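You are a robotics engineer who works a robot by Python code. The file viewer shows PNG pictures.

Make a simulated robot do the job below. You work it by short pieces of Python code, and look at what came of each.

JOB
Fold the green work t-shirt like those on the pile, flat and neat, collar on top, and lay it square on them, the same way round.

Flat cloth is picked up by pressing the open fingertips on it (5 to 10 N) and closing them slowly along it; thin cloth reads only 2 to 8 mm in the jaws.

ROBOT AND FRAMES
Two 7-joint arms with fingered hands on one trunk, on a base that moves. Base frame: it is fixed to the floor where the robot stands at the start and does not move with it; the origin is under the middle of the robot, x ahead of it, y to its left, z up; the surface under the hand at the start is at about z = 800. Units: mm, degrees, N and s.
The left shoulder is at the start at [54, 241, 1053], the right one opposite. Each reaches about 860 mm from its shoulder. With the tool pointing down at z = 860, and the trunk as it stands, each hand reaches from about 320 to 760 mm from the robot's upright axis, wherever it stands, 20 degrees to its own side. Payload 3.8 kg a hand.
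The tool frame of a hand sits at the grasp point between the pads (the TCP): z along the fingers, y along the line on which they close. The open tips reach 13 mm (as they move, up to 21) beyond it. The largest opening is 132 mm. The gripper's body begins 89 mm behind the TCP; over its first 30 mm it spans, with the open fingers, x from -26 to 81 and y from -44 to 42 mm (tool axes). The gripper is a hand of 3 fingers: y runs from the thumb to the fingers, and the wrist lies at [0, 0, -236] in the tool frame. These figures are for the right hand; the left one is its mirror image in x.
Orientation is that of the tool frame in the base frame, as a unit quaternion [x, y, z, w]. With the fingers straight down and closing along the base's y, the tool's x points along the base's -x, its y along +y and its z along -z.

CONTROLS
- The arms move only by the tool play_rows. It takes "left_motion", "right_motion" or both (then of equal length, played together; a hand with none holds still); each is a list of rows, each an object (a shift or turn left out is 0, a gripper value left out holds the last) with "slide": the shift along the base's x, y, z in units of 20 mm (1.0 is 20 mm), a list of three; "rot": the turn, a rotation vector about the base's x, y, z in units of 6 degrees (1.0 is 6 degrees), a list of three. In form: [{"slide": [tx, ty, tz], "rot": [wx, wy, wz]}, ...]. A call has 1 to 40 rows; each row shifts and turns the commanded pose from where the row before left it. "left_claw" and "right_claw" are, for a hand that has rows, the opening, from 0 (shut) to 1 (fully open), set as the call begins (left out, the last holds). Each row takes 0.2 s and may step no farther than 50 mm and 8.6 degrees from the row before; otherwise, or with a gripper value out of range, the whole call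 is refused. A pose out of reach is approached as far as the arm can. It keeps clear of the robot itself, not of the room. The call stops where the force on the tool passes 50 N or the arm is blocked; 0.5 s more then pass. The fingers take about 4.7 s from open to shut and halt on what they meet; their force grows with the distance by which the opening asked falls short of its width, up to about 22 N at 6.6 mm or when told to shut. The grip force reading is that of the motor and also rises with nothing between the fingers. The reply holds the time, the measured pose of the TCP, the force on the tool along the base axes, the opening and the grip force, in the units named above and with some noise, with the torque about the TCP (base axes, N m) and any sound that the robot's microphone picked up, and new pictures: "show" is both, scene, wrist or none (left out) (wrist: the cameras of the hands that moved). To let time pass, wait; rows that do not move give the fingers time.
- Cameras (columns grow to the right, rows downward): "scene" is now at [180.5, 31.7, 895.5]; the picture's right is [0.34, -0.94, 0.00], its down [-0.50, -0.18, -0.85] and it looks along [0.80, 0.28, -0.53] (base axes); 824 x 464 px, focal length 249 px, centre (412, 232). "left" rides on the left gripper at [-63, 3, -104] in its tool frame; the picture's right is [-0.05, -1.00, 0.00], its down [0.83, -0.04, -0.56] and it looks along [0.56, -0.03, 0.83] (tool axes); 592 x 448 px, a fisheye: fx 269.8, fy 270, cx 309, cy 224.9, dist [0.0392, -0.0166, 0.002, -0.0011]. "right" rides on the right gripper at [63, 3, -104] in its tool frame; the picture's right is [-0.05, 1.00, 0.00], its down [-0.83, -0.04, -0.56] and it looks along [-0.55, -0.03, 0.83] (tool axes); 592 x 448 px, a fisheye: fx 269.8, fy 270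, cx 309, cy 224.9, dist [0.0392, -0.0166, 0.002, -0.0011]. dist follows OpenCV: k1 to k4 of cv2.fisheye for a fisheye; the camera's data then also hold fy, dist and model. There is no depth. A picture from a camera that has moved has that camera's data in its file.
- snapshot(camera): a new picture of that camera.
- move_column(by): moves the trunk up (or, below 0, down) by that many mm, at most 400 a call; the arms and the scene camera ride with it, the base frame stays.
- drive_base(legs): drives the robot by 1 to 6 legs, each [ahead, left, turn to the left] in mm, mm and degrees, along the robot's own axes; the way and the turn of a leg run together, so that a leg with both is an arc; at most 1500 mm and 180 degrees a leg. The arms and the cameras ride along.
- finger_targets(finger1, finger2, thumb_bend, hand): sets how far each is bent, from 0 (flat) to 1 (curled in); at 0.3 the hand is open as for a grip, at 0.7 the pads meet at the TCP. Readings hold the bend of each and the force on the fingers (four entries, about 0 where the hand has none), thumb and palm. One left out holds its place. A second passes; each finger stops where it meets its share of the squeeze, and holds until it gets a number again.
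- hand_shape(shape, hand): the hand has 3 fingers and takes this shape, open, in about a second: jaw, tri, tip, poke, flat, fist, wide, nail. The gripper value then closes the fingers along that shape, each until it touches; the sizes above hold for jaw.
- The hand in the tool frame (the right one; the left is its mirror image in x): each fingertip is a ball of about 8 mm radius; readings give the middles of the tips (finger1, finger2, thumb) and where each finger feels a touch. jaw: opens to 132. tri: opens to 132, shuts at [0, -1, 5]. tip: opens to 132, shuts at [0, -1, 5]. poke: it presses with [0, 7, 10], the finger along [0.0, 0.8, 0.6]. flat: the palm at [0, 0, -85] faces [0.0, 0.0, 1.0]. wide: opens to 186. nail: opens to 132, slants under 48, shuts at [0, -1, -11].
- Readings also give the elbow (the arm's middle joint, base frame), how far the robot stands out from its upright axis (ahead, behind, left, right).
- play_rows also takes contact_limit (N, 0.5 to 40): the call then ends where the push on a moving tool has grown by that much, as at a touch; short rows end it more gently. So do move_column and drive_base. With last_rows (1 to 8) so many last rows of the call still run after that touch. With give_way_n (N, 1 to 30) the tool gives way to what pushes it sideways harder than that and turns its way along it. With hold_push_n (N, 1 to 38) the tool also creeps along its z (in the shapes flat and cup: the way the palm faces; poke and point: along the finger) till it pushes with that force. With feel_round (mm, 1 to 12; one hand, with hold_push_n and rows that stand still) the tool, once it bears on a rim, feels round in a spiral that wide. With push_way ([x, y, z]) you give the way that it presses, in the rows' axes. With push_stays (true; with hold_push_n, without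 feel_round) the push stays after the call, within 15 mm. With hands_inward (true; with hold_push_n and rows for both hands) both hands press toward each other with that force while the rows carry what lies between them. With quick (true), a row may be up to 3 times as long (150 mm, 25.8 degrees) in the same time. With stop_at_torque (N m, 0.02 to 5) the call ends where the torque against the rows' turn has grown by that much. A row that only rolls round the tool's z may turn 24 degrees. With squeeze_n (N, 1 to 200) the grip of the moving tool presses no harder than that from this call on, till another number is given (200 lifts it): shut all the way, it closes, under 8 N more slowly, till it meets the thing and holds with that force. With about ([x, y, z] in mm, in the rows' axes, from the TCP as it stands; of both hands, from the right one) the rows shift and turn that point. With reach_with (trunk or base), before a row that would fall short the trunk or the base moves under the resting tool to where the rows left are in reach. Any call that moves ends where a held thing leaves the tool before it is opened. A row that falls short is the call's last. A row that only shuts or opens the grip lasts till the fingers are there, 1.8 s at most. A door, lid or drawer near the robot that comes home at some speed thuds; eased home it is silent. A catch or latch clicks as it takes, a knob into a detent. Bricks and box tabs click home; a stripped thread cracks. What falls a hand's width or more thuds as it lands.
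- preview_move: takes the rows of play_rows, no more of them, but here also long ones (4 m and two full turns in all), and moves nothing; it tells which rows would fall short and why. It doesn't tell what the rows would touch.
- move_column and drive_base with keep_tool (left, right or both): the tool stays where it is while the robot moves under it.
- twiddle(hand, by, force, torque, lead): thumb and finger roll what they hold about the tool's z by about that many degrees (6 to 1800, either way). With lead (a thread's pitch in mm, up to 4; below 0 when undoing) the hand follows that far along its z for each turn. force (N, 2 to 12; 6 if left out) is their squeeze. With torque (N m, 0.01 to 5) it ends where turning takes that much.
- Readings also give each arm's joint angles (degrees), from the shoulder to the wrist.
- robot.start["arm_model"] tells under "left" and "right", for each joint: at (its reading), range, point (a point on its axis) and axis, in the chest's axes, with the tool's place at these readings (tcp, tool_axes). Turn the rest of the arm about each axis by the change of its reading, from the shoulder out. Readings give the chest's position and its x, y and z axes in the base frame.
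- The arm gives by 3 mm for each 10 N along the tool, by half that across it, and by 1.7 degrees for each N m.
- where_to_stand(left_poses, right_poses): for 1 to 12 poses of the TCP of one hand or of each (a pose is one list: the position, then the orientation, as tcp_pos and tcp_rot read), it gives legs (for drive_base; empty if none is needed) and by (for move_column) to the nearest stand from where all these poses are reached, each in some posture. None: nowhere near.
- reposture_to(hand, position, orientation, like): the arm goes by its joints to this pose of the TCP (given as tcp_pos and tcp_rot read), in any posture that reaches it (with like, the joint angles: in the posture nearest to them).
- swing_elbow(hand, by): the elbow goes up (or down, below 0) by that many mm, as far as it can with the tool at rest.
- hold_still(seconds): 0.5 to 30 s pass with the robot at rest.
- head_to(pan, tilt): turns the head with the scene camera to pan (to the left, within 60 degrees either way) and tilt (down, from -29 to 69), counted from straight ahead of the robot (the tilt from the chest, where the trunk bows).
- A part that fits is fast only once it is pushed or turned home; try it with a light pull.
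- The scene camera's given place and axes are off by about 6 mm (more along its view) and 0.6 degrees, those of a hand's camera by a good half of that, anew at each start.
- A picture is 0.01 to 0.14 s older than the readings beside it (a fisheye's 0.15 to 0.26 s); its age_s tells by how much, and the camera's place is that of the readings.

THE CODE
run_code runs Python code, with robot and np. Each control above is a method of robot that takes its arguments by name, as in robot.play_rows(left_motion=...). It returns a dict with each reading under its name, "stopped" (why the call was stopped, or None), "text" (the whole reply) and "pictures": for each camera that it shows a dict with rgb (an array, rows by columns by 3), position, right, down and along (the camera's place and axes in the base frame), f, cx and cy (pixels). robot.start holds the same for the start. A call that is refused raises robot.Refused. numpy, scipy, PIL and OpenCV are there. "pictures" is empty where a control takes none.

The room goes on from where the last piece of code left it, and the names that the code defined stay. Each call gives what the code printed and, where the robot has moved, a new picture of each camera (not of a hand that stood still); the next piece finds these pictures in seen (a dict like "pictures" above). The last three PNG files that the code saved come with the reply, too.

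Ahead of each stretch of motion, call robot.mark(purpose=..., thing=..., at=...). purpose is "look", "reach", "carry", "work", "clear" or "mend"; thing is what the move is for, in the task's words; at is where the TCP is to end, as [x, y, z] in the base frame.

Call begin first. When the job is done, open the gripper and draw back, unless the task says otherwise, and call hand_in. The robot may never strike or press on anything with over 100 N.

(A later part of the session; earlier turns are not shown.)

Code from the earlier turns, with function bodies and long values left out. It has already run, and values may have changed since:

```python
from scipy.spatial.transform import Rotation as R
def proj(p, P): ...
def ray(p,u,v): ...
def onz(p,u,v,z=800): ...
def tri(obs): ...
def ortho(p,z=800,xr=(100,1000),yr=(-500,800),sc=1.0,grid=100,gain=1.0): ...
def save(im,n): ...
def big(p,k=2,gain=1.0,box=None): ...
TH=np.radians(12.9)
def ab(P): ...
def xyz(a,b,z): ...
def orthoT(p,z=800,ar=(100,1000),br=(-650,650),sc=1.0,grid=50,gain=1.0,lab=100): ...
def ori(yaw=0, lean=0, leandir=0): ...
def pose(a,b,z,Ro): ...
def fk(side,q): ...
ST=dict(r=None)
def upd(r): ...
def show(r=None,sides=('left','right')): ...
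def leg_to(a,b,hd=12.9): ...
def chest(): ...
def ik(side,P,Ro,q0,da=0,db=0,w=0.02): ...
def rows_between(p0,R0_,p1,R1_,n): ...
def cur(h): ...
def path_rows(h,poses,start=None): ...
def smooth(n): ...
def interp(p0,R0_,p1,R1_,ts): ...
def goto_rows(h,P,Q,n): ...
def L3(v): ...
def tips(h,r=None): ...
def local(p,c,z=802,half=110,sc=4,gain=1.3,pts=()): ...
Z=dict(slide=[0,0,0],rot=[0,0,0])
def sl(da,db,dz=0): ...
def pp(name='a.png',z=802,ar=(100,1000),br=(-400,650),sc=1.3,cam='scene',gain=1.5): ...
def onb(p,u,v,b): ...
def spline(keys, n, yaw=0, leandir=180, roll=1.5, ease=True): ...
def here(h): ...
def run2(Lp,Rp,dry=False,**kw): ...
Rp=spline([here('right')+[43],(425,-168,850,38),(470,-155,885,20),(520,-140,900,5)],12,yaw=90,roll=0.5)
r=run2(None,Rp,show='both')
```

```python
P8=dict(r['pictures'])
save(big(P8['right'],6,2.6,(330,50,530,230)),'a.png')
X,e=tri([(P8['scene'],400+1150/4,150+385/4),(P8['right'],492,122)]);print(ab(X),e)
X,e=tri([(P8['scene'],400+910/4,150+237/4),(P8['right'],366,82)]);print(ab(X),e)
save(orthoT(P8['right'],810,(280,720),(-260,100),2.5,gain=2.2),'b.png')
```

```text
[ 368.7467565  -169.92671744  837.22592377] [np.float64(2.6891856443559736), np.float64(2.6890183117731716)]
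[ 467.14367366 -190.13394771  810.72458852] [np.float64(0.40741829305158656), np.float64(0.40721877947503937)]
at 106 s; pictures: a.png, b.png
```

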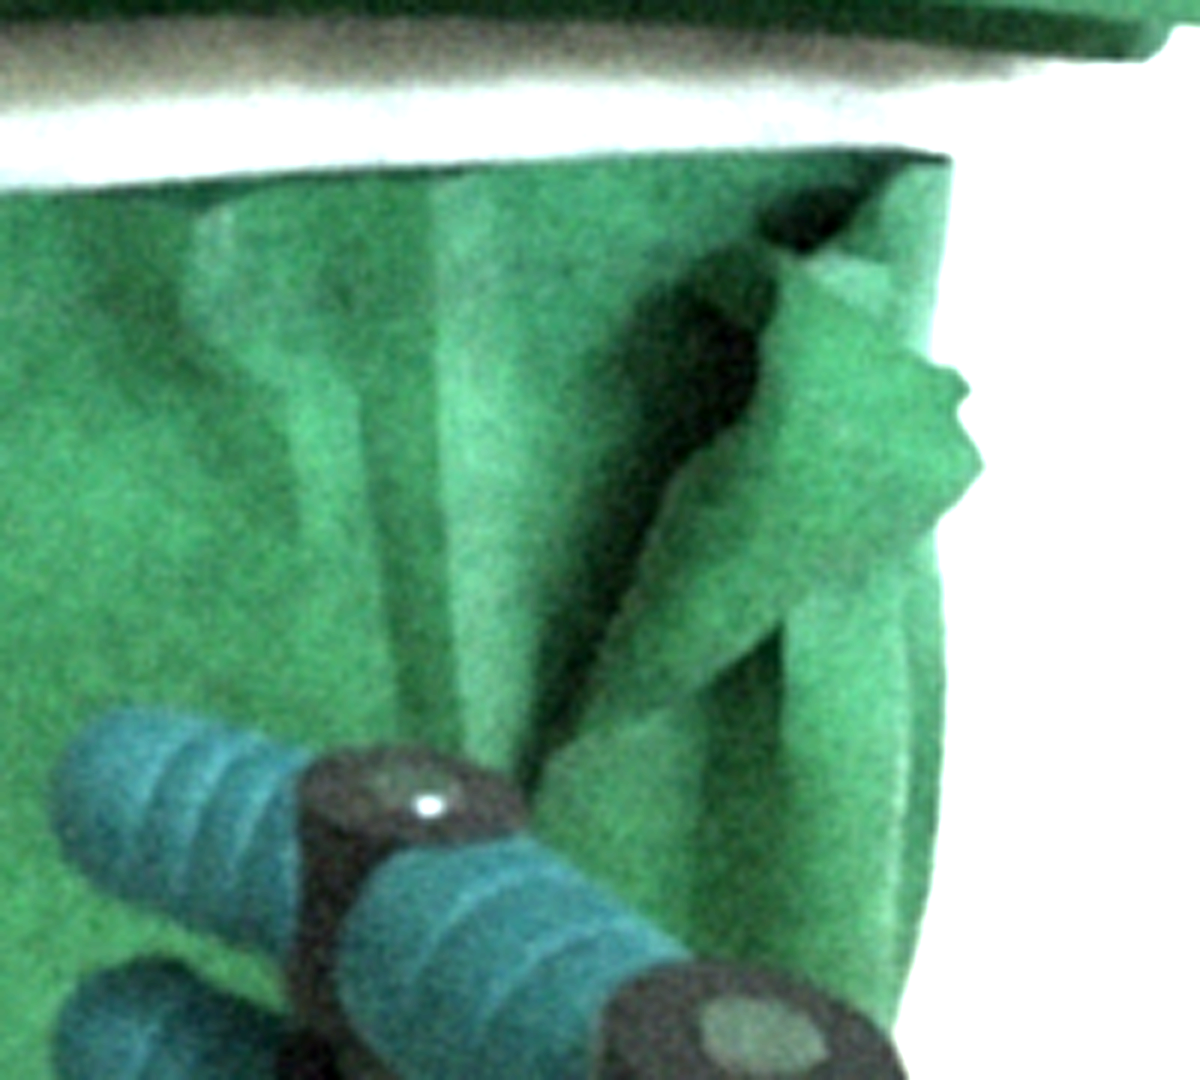

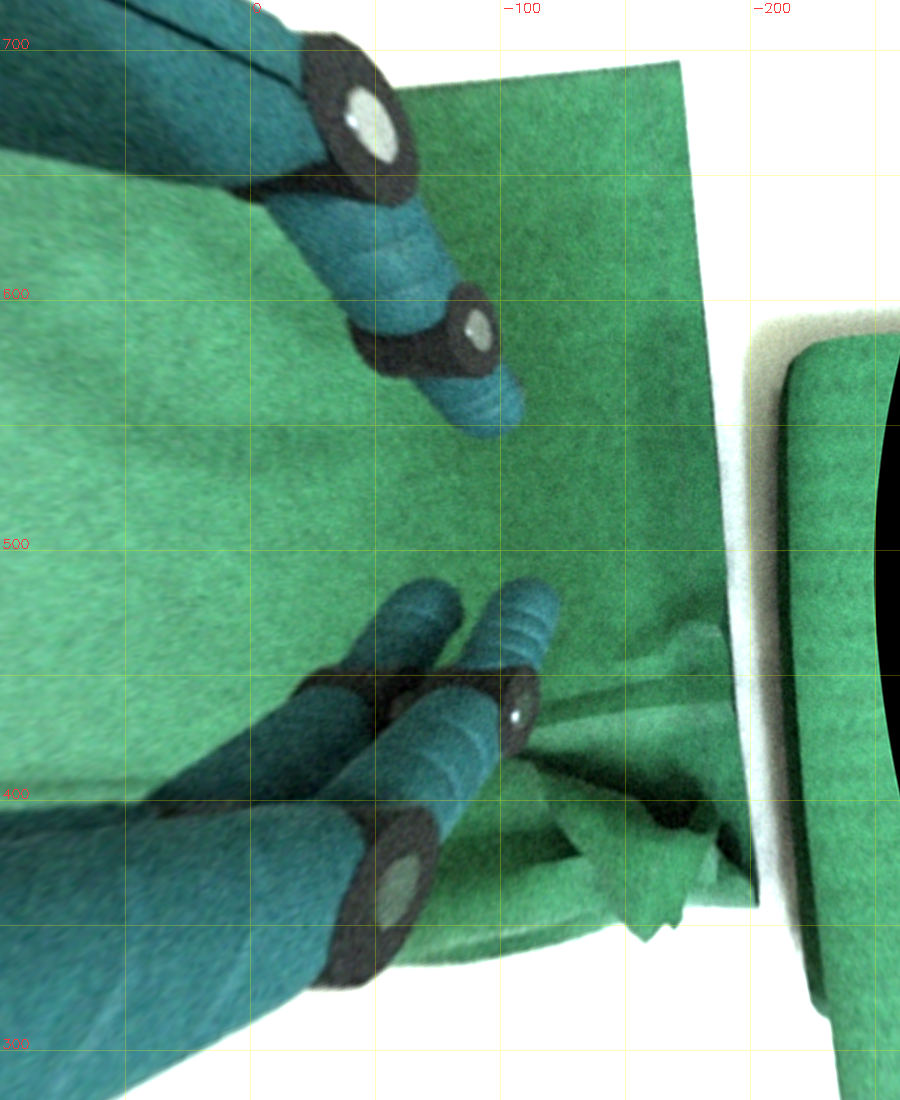

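```python
def leanQ(lean,leandir,yaw):
    d=np.radians(leandir)+TH; ax=np.array([np.sin(d),-np.cos(d),0])
    return R.from_rotvec(ax*np.radians(lean))*ori(yaw)
robot.mark(purpose='mend',thing='curled hem corner of the t-shirt',at=L3(xyz(366,-165,817)))
p0=here('right')
Rp=spline([p0+[5],(420,-150,895,-2),(345,-162,870,-9),(338,-165,838,-12),(364,-165,826,-13)],18,yaw=90,roll=0)
r=run2(None,Rp,right_claw=0.04,show='both')
save(big(r['pictures']['right'],4,2.2,(100,100,420,340)),'c.png')
```

```text
t 109.7 stopped None
left ab [539.6 329.3 899.8] z [-0.    0.03 -1.  ] y [0.   1.   0.03] F [-0.  -0.1 -0.2] w 55.5 g 0.1 
   tips [[-12.4, 35.3, 6.6], [11.7, 36.0, 6.0], [-0.1, -37.1, 3.8]] ff [0.0, 0.1, 0.1, 0.0, 0.0, 0.0] 
   q [97.0, 56.3, -87.9, 82.5, -83.4, 77.4, -44.5] elb [ 315.  507. 1203.]
right ab [ 364.6 -165.9  825.5] z [ 0.22  0.   -0.97] y [-0.97 -0.01 -0.22] F [ 0.2 -0.1  0.5] w 5.7 g 0.0 
   tips [[12.3, 11.0, 4.7], [-12.2, 10.7, 4.9], [-0.1, -11.7, 4.3]] ff [0.0, 0.0, 0.0, 0.1, 0.0, 0.0] 
   q [106.1, 78.8, -123.9, 132.7, 57.1, -48.6, -93.1] elb [ 231. -377. 1252.]
base ab [ -9. 107.] 13.0 chest [  -7.  108. 1166.] [0.9504, 0.2205, -0.2192] [-461.0, 20.0]
at 110 s; pictures: scene, right, c.png
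```

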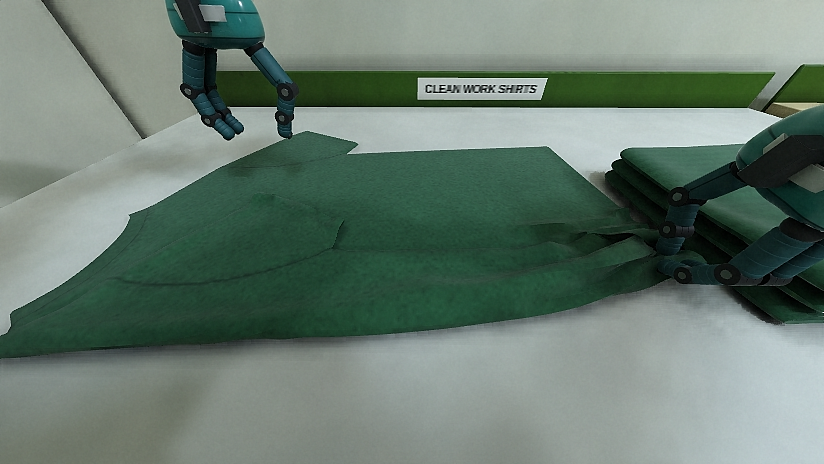

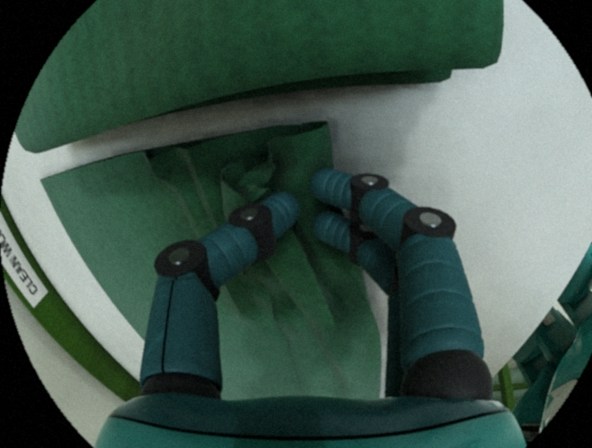

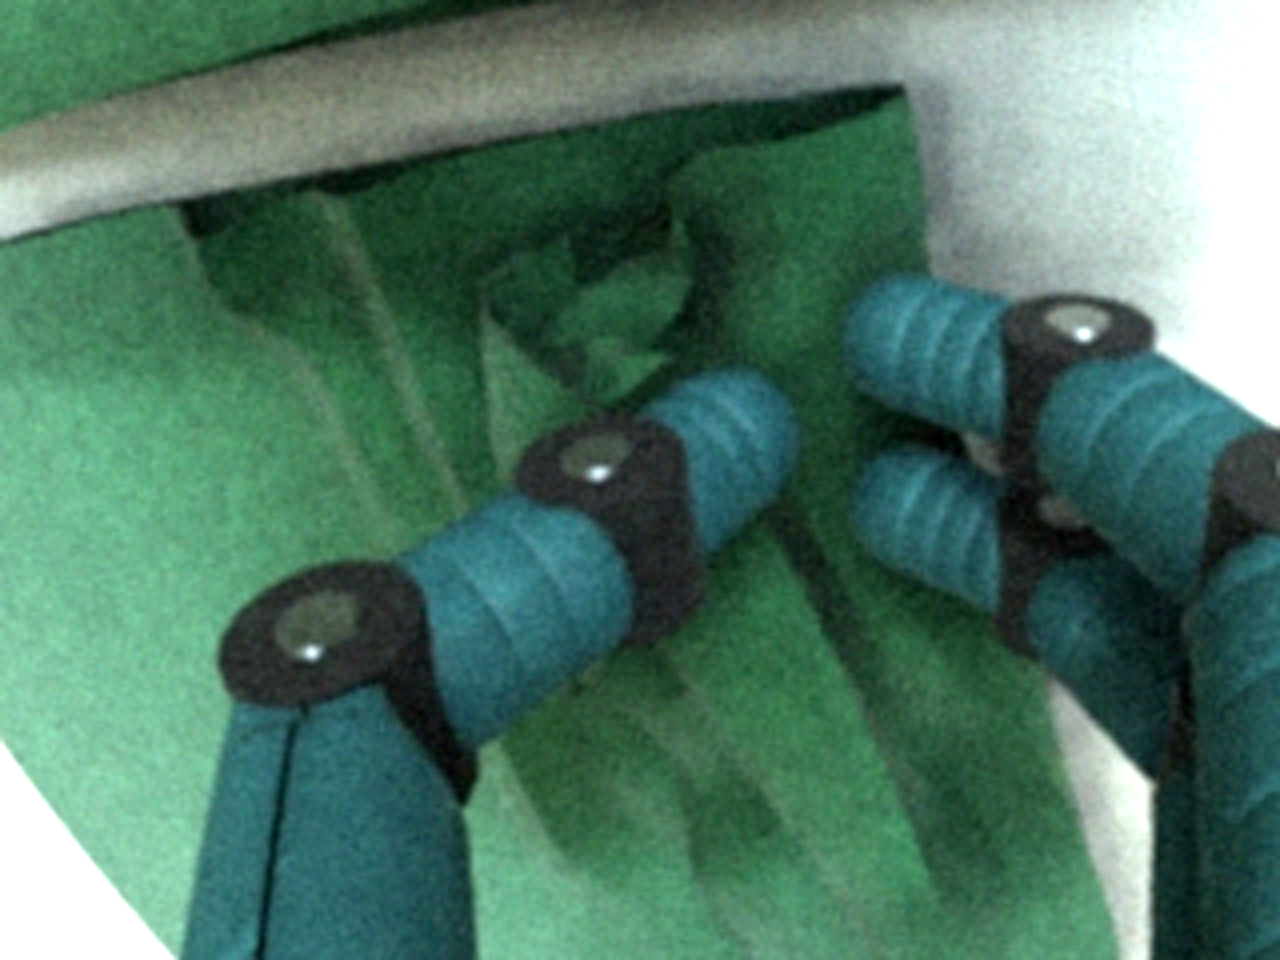

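```python
r=upd(robot.play_rows(right_motion=[sl(3,-1.5,-2),sl(2,-1.5,-2)]+[sl(0,0,-2)]*6,contact_limit=4));show(sides=('right',))
print([ab(t).round(1) for t in tips('right')])
def thumb_sweep(h,w1,dh,leandir,yaw,pad=2):
    # fingers stay put; thumb travels, dh above the fingers. leandir: direction in which the thumb travels
    r=ST['r']; T=tips(h); F=(T[0]+T[1])/2; w0=max(r[h+'_grip_width'],0)
    n=int(np.ceil((w1-w0)/5.6)); out=[]
    for k in list(range(1,n+1))+[n]*pad:
        w=min(w1,w0+5.6*k); th=np.degrees(np.arcsin((dh-1)/(w+17)))
        Q=leanQ(th,leandir,yaw); out.append((F-Q.apply([0,w/2+8,5.0]),Q))
    return out
poses=thumb_sweep('right',40,5,0,90)
r=run2(None,poses,right_claw=40/132,show='wrist');print([ab(t).round(1) for t in tips('right')])
save(big(r['pictures']['right'],4,2.2,(100,100,420,340)),'c.png')
```

```text
t 112.1 stopped stopped in row 8 (right hand): the force on the tool changed by as much as was asked; the commanded pose now lies on the row's line, as far along as the tool got
right ab [ 369.1 -167.9  815.3] z [ 0.22  0.   -0.97] y [-0.97 -0.01 -0.22] F [ 0.  -0.3  2.8] w 6.1 g 0.1 
   tips [[11.8, 10.3, 5.2], [-12.0, 10.2, 5.0], [-0.1, -11.7, 4.3]] ff [0.1, 0.0, 0.1, 0.0, 0.1, 0.0] 
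   q [104.4, 77.8, -123.8, 131.0, 56.1, -47.6, -92.9] elb [ 235. -375. 1246.]
base ab [ -9. 107.] 13.0 chest [  -7.  108. 1166.] [0.9504, 0.2205, -0.2192] [-461.0, 21.0]
[array([ 360.3, -179.8,  807.9]), array([ 360.2, -156. ,  808.1]), array([ 381.5, -167.8,  813.7])]
t 114.3 stopped None
left ab [539.6 329.5 899.9] z [-0.    0.03 -1.  ] y [0.   1.   0.03] F [-0.1 -0.1 -0.5] w 55.5 g 0.1 
   tips [[-12.4, 35.3, 6.6], [11.7, 36.0, 6.0], [-0.1, -37.1, 3.8]] ff [0.0, 0.0, 0.1, 0.0, 0.0, 0.0] 
   q [97.0, 56.4, -87.9, 82.5, -83.4, 77.4, -44.5] elb [ 314.  508. 1203.]
right ab [ 388.  -168.9  815.3] z [ 0.07  0.   -1.  ] y [-1.    0.01 -0.07] F [0.3 0.  2.2] w 16.3 g 1.3 
   tips [[11.9, 18.3, 5.2], [-11.8, 16.7, 3.7], [-0.1, -13.0, 3.8]] ff [0.1, 0.0, 0.1, 0.0, 0.1, 0.1] 
   q [107.4, 73.3, -123.8, 120.3, 79.4, -46.2, -110.3] elb [ 255. -356. 1253.]
base ab [ -9. 107.] 13.0 chest [  -7.  108. 1166.] [0.9505, 0.2205, -0.2191] [-461.0, 21.0]
[array([ 370. , -180.7,  808.8]), array([ 371.7, -157. ,  810.4]), array([ 401.2, -168.9,  812.4])]
at 114 s; pictures: scene, right, c.png
```

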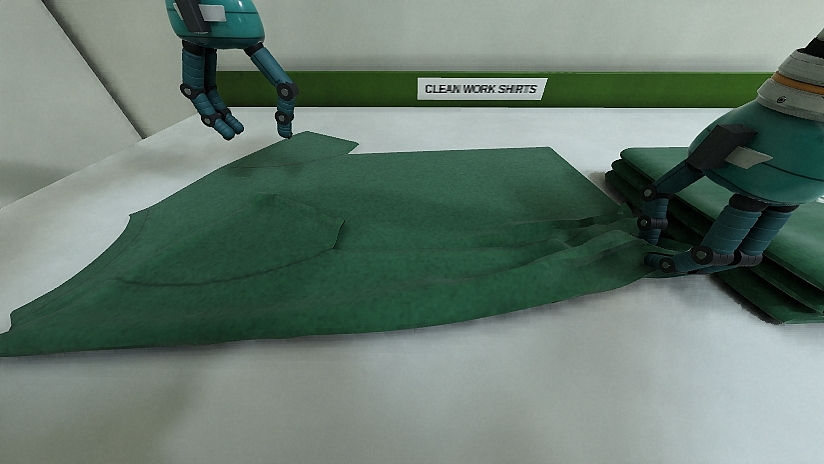

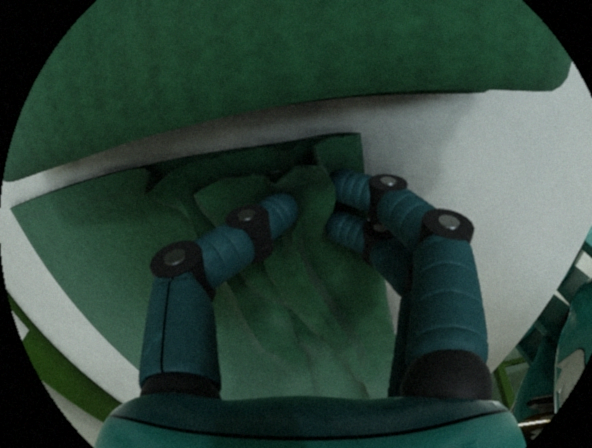

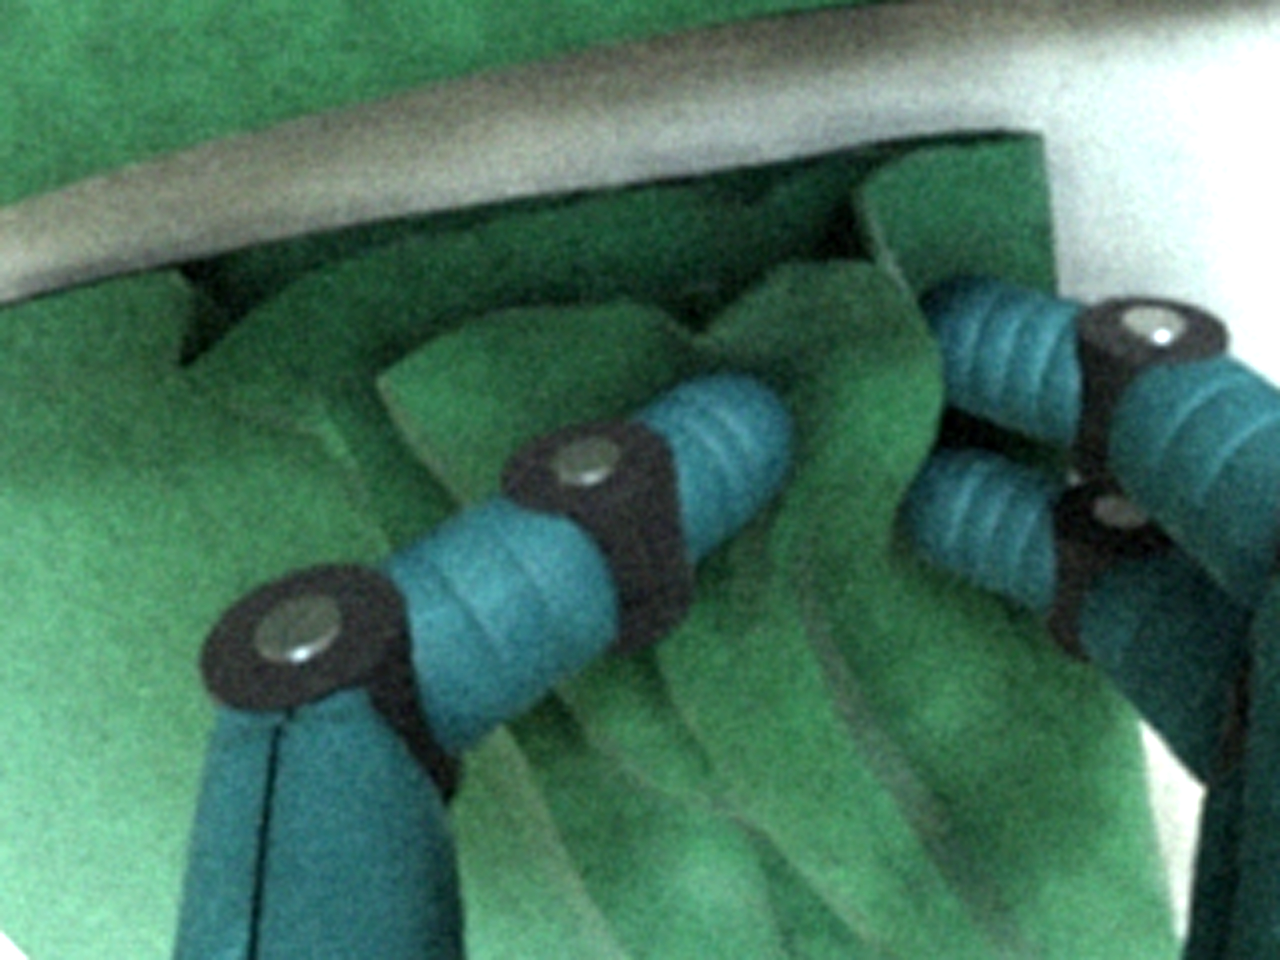

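```python
r=upd(robot.hold_still(seconds=0.5));show(sides=('right',));print([ab(t).round(1) for t in tips('right')], r['right_bend'])
p=robot.snapshot(camera='right')['pictures']['right']
save(big(p,4,2.2,(100,100,420,340)),'c.png')
```

```text
t 114.9 stopped None
right ab [ 387.9 -169.   815.4] z [ 0.07  0.   -1.  ] y [-1.    0.01 -0.07] F [0.2 0.1 2.2] w 16.0 g 0.4 
   tips [[11.9, 18.3, 5.2], [-11.6, 16.8, 5.5], [-0.1, -13.0, 3.8]] ff [0.1, 0.0, 0.0, 0.0, 0.0, 0.1] 
   q [107.4, 73.4, -123.8, 120.3, 79.4, -46.2, -110.3] elb [ 255. -356. 1253.]
base ab [ -9. 107.] 13.0 chest [  -7.  108. 1166.] [0.9505, 0.2205, -0.2191] [-461.0, 21.0]
[array([ 369.9, -180.8,  808.9]), array([ 371.6, -157.3,  808.7]), array([ 401.1, -168.9,  812.5])] [0.64, 0.65, 0.67]
at 115 s; pictures: scene, c.png
```

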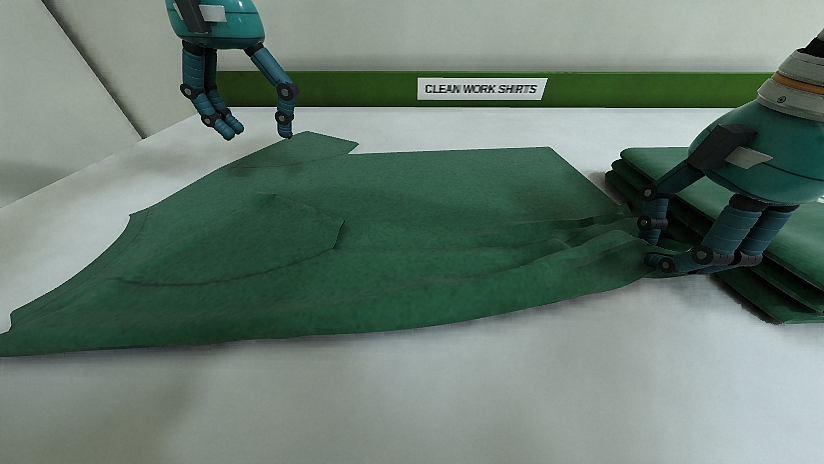

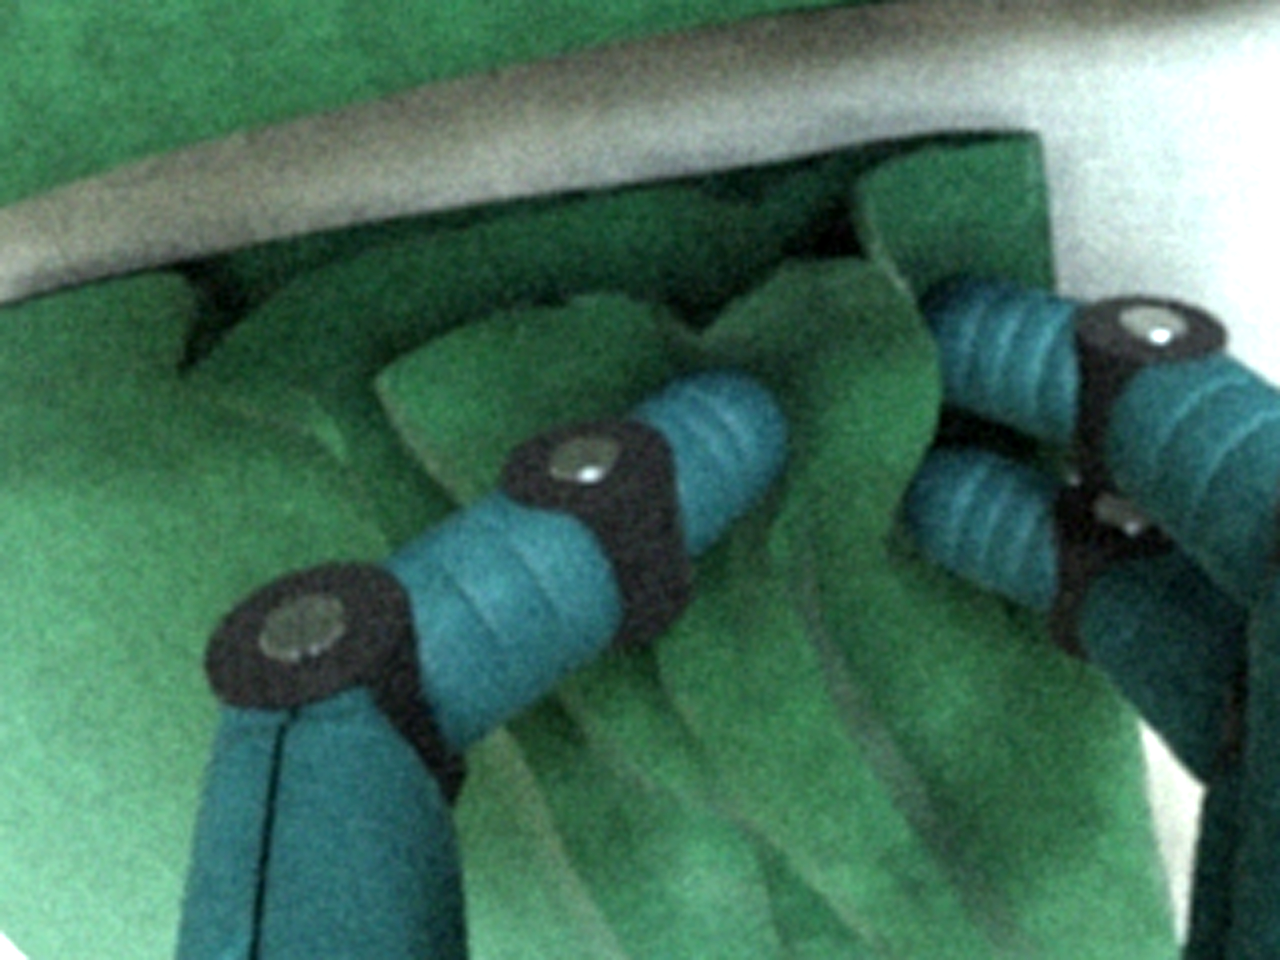

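```python
robot.mark(purpose='mend',thing='hem corner of the t-shirt',at=L3(xyz(362,-166,815)))
r=upd(robot.play_rows(right_motion=[sl(-4,0.4,0)]*6,right_claw=16/132));show(sides=('right',))
robot.mark(purpose='reach',thing='far hem corner of the t-shirt',at=L3(xyz(665,-150,840)))
Rp=spline([here('right')+[-4],(366,-164,850,-3),(430,-155,890,0),(520,-150,900,0)],13,yaw=90,roll=0)
r=run2(None,Rp,show='both')
save(big(r['pictures']['scene'],4,2.2,(400,150,824,390)),'a.png')
save(orthoT(r['pictures']['right'],810,(280,720),(-260,100),2.5,gain=2.2),'c.png')
pp('b.png',z=806,ar=(200,800),br=(-300,600),sc=1.5,cam=r['pictures']['scene'])
```

```text
t 116.6 stopped None
right ab [ 364.1 -166.3  814.9] z [ 0.07  0.   -1.  ] y [-1.    0.01 -0.07] F [ 1.4 -0.2  2.9] w 16.0 g 0.1 
   tips [[11.9, 16.7, 5.6], [-11.7, 15.1, 5.4], [0.0, -17.2, 4.2]] ff [0.0, 0.0, 0.0, 0.0, 0.0, 0.0] 
   q [107.0, 75.1, -124.2, 125.2, 74.7, -47.0, -105.4] elb [ 247. -363. 1253.]
base ab [ -9. 107.] 13.0 chest [  -7.  108. 1166.] [0.9505, 0.2205, -0.2191] [-461.0, 21.0]
t 119.7 stopped None
left ab [539.6 329.3 899.9] z [-0.    0.03 -1.  ] y [0.   1.   0.03] F [-0.2  0.3 -0.3] w 55.5 g 0.0 
   tips [[-12.4, 35.3, 6.6], [11.7, 36.0, 6.0], [-0.1, -37.1, 3.8]] ff [0.0, 0.0, 0.0, 0.0, 0.1, 0.0] 
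   q [96.9, 56.3, -87.9, 82.4, -83.4, 77.4, -44.6] elb [ 314.  508. 1203.]
right ab [ 520.2 -149.8  899.8] z [ 0.  0. -1.] y [-1.   -0.01 -0.  ] F [ 0.2 -0.   0.5] w 16.0 g 0.0 
   tips [[11.8, 15.9, 5.4], [-12.8, 17.2, 4.5], [0.0, -17.2, 4.2]] ff [0.0, 0.0, 0.0, 0.1, 0.0, 0.1] 
   q [110.9, 62.3, -112.7, 88.7, 110.3, -62.2, -140.2] elb [ 296. -303. 1265.]
base ab [ -9. 107.] 13.0 chest [  -7.  108. 1166.] [0.9507, 0.2206, -0.2178] [-461.0, 21.0]
at 120 s; pictures: scene, right, a.png, c.png, b.png
```

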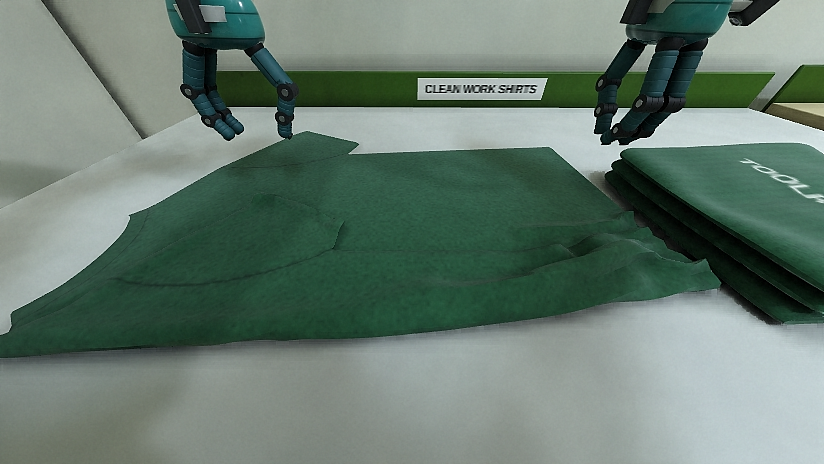

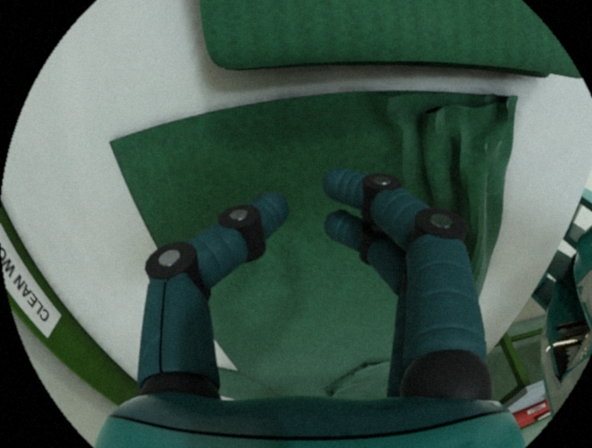

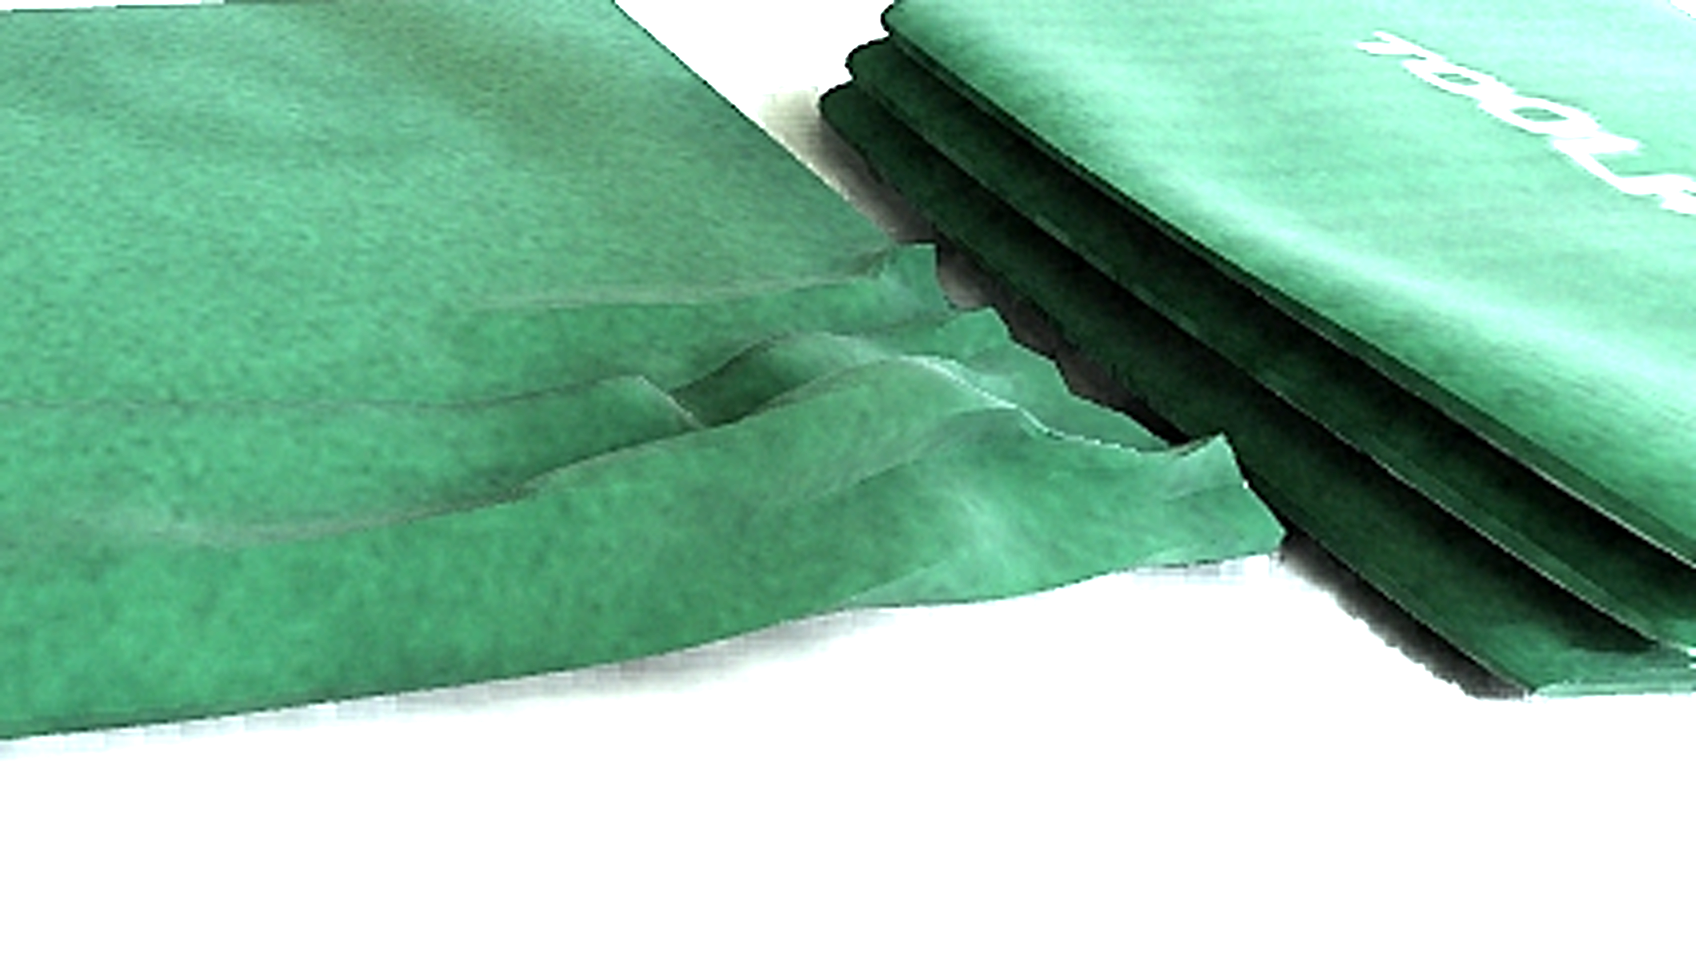

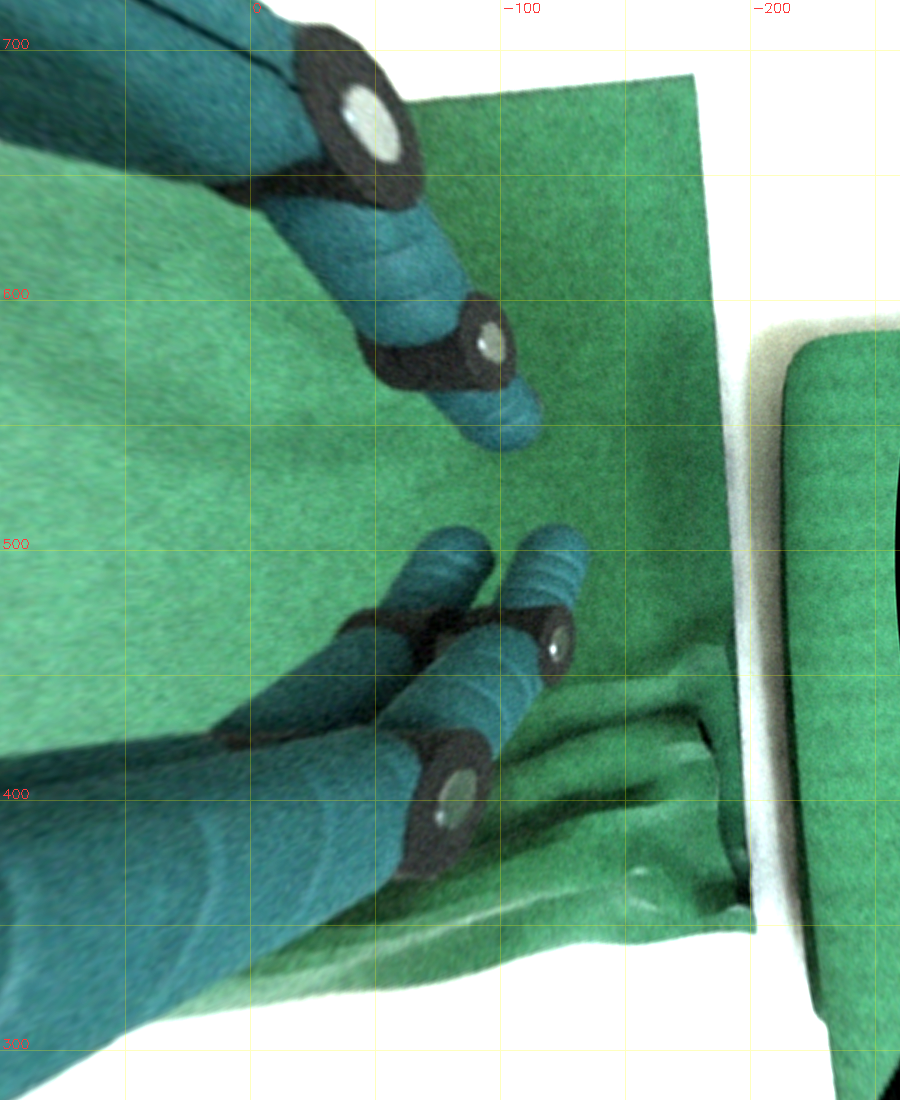

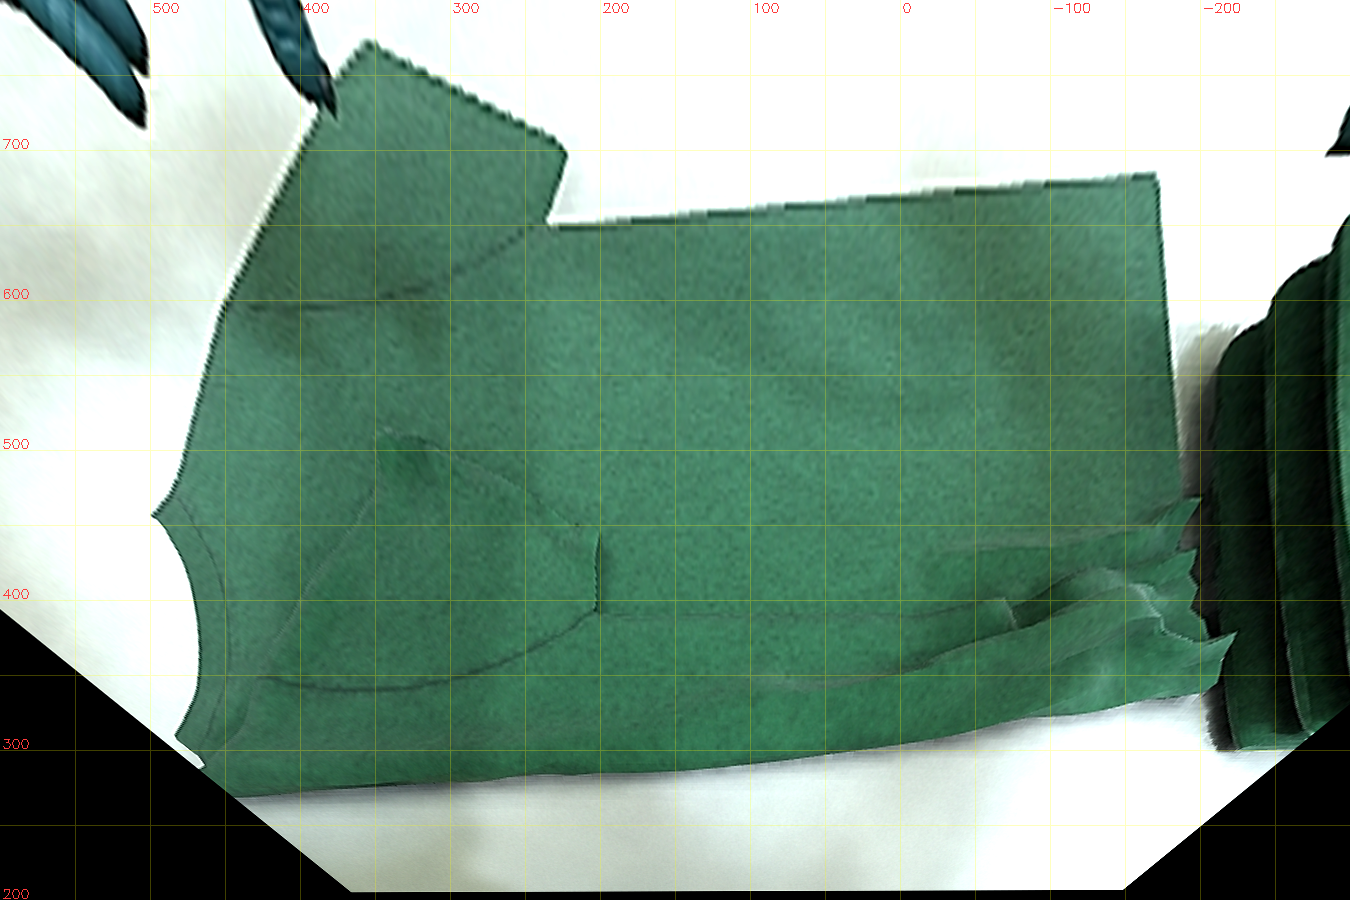

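```python
robot.mark(purpose='reach',thing='far sleeve and hem corner of the t-shirt',at=L3(xyz(737,344,840)))
x,y,h=ST['r']['robot x, y, heading']
r=upd(robot.drive_base(legs=[leg_to(114,112,8.0)]));show()
QL=ori(-85,0.5,5); QR=ori(95,0.5,185)
pl,Rl=cur('left');pr,Rr_=cur('right')
Lp=interp(pl,Rl,xyz(737,344,845),QL,smooth(16));Rp=interp(pr,Rr_,xyz(654,-155,842),QR,smooth(16))
r=run2(Lp,Rp,left_claw=0.21,right_claw=0.21,show='both')
if r: save(np.hstack([local(r['pictures']['left'],(730,344),half=80,sc=5,pts=[ab(t) for t in tips('left')]),local(r['pictures']['right'],(650,-150),half=80,sc=5,gain=1.8,pts=[ab(t) for t in tips('right')])]),'a.png')
```

```text
t 121.5 stopped None
left ab [678.8 289.7 900.3] z [ 0.    0.03 -1.  ] y [0.08 1.   0.03] F [-0.1  0.  -0.2] w 55.5 g 0.0 
   tips [[-12.4, 35.3, 6.6], [11.7, 36.0, 6.0], [-0.1, -37.1, 3.8]] ff [0.0, 0.0, 0.1, 0.0, 0.0, 0.1] 
   q [96.9, 56.3, -87.9, 82.4, -83.4, 77.4, -44.6] elb [ 469.  486. 1203.]
right ab [ 619.9 -186.6  900.1] z [ 0.  0. -1.] y [-1.    0.08 -0.  ] F [ 0.4 -0.2  0.6] w 16.0 g 0.0 
   tips [[11.8, 15.9, 5.4], [-12.8, 17.2, 4.5], [0.0, -17.2, 4.2]] ff [0.0, 0.0, 0.1, 0.1, 0.0, 0.0] 
   q [111.0, 62.4, -112.8, 88.9, 110.2, -62.1, -140.1] elb [ 384. -321. 1265.]
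base ab [114. 114.] 8.3 chest [ 116.  114. 1166.] [0.9658, 0.142, -0.2171] [-461.0, 21.0]
t 125.1 stopped None
left ab [737.2 344.2 845.2] z [ 0.01  0.   -1.  ] y [1.   0.09 0.01] F [ 0.2 -0.3 -0.2] w 26.2 g 0.0 
   tips [[-12.5, 22.4, 7.2], [12.0, 21.4, 5.1], [0.8, -22.0, 4.0]] ff [0.0, 0.0, 0.0, 0.0, 0.0, 0.1] 
   q [88.7, 51.1, -84.0, 61.1, -84.6, 74.6, -142.4] elb [ 476.  473. 1155.]
right ab [ 654.4 -154.3  841.9] z [-0.01  0.   -1.  ] y [-1.   -0.09  0.01] F [ 0.1 -0.1  0.6] w 27.4 g 0.1 
   tips [[11.6, 22.1, 6.0], [-12.7, 22.8, 4.8], [0.0, -22.9, 3.8]] ff [0.0, 0.1, 0.0, 0.0, 0.1, 0.0] 
   q [102.9, 51.1, -109.3, 75.7, 109.7, -61.2, -150.8] elb [ 423. -280. 1215.]
base ab [114. 114.] 8.3 chest [ 116.  114. 1166.] [0.9656, 0.1419, -0.2178] [-461.0, 21.0]
at 125 s; pictures: scene, right, left, a.png
```

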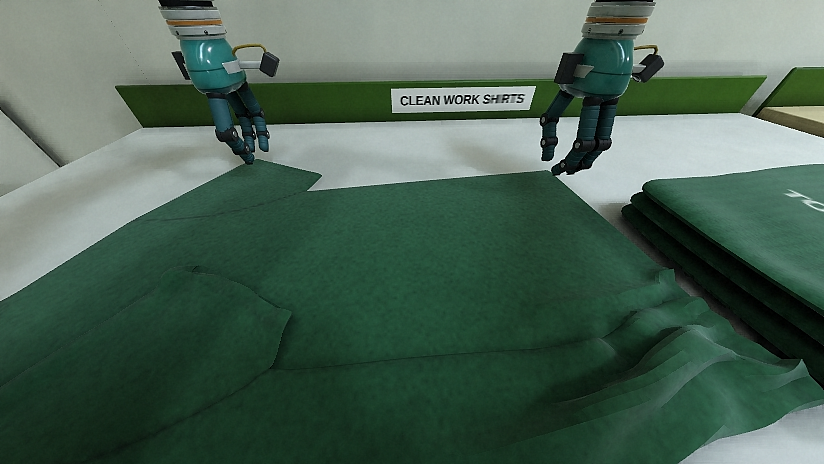

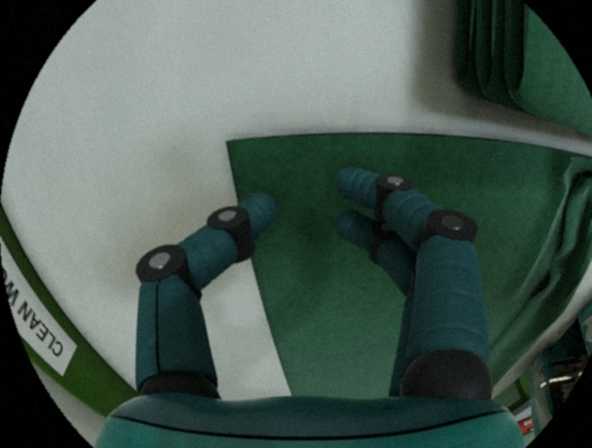

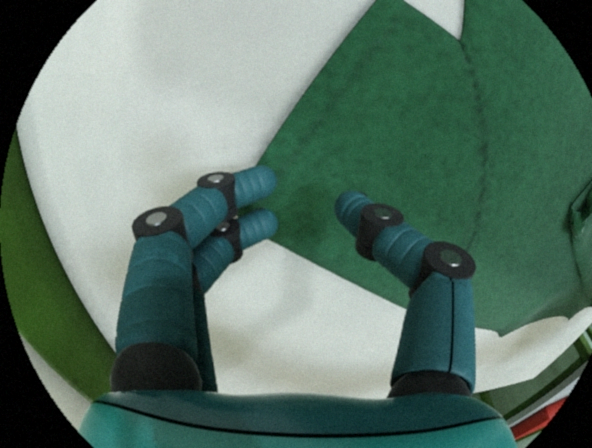

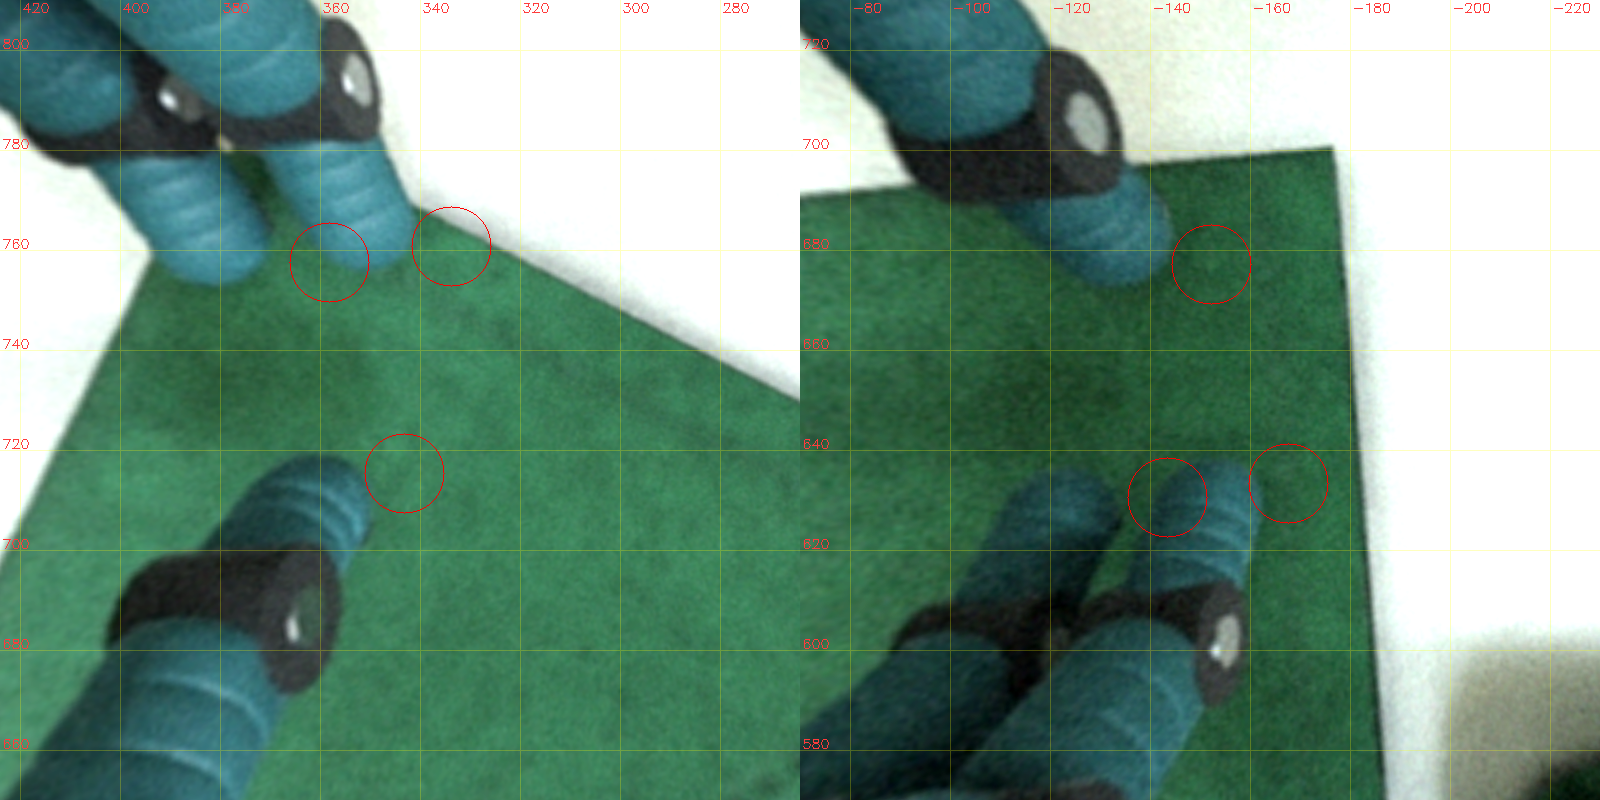

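```python
pp('b.png',z=803,ar=(250,850),br=(-300,600),sc=1.5,cam=r['pictures']['scene'])
pl,Rl=cur('left');pr,Rr_=cur('right')
Lp=interp(pl,Rl,xyz(745,364,821),QL,smooth(6));Rp=interp(pr,Rr_,xyz(668,-156,816),QR,smooth(6))
r=run2(Lp,Rp,contact_limit=5)
r=upd(robot.play_rows(left_motion=[Z]*7,right_motion=[Z]*7,hold_push_n=7,show='wrist'));show()
save(np.hstack([big(r['pictures']['left'],3,1.5,(170,110,450,310)),big(r['pictures']['right'],3,2.2,(170,110,450,310))]),'a.png')
```

```text
t 127.0 stopped None
left ab [745.6 363.3 820.6] z [ 0.01 -0.   -1.  ] y [1.   0.09 0.01] F [-0.2  0.   0.2] w 26.2 g 0.1 
   tips [[-12.5, 22.4, 7.2], [12.0, 21.4, 5.1], [0.8, -22.0, 4.0]] ff [0.0, 0.0, 0.0, 0.0, 0.0, 0.1] 
   q [86.1, 49.5, -83.7, 54.9, -84.1, 72.8, -147.6] elb [ 476.  470. 1139.]
right ab [ 667.4 -156.2  816.5] z [-0.01  0.   -1.  ] y [-1.   -0.09  0.01] F [ 0.3 -0.2  0.7] w 27.4 g 0.0 
   tips [[11.6, 22.1, 6.0], [-12.7, 22.8, 4.8], [0.0, -22.9, 3.8]] ff [0.0, 0.0, 0.0, 0.0, 0.0, 0.0] 
   q [100.2, 47.4, -109.9, 69.2, 111.0, -59.9, -154.1] elb [ 432. -268. 1195.]
base ab [114. 114.] 8.3 chest [ 116.  114. 1166.] [0.9654, 0.1419, -0.2188] [-461.0, 21.0]
t 128.6 stopped None
left ab [746.3 363.6 818.1] z [ 0.01 -0.01 -1.  ] y [1.   0.09 0.01] F [-0.6  0.4  7.7] w 28.1 g 0.1 
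   tips [[-11.7, 21.5, 4.6], [12.0, 21.1, 5.2], [-0.4, -23.8, 4.6]] ff [0.0, 0.1, 0.0, 0.0, 0.1, 0.0] 
   q [85.9, 49.2, -83.6, 54.3, -84.2, 72.5, -147.8] elb [ 477.  468. 1137.]
right ab [ 667.8 -156.5  811.7] z [-0.01 -0.   -1.  ] y [-1.   -0.09  0.01] F [ 0.2 -0.7  5.8] w 28.5 g 0.1 
   tips [[11.7, 21.8, 5.4], [-12.7, 22.8, 4.8], [0.0, -22.9, 3.8]] ff [0.1, 0.0, 0.0, 0.1, 0.0, 0.1] 
   q [99.5, 46.9, -109.6, 68.3, 110.8, -59.9, -154.4] elb [ 432. -266. 1191.]
base ab [114. 114.] 8.3 chest [ 115.  114. 1166.] [0.9655, 0.1419, -0.2182] [-461.0, 21.0]
at 129 s; pictures: scene, right, left, b.png, a.png
```

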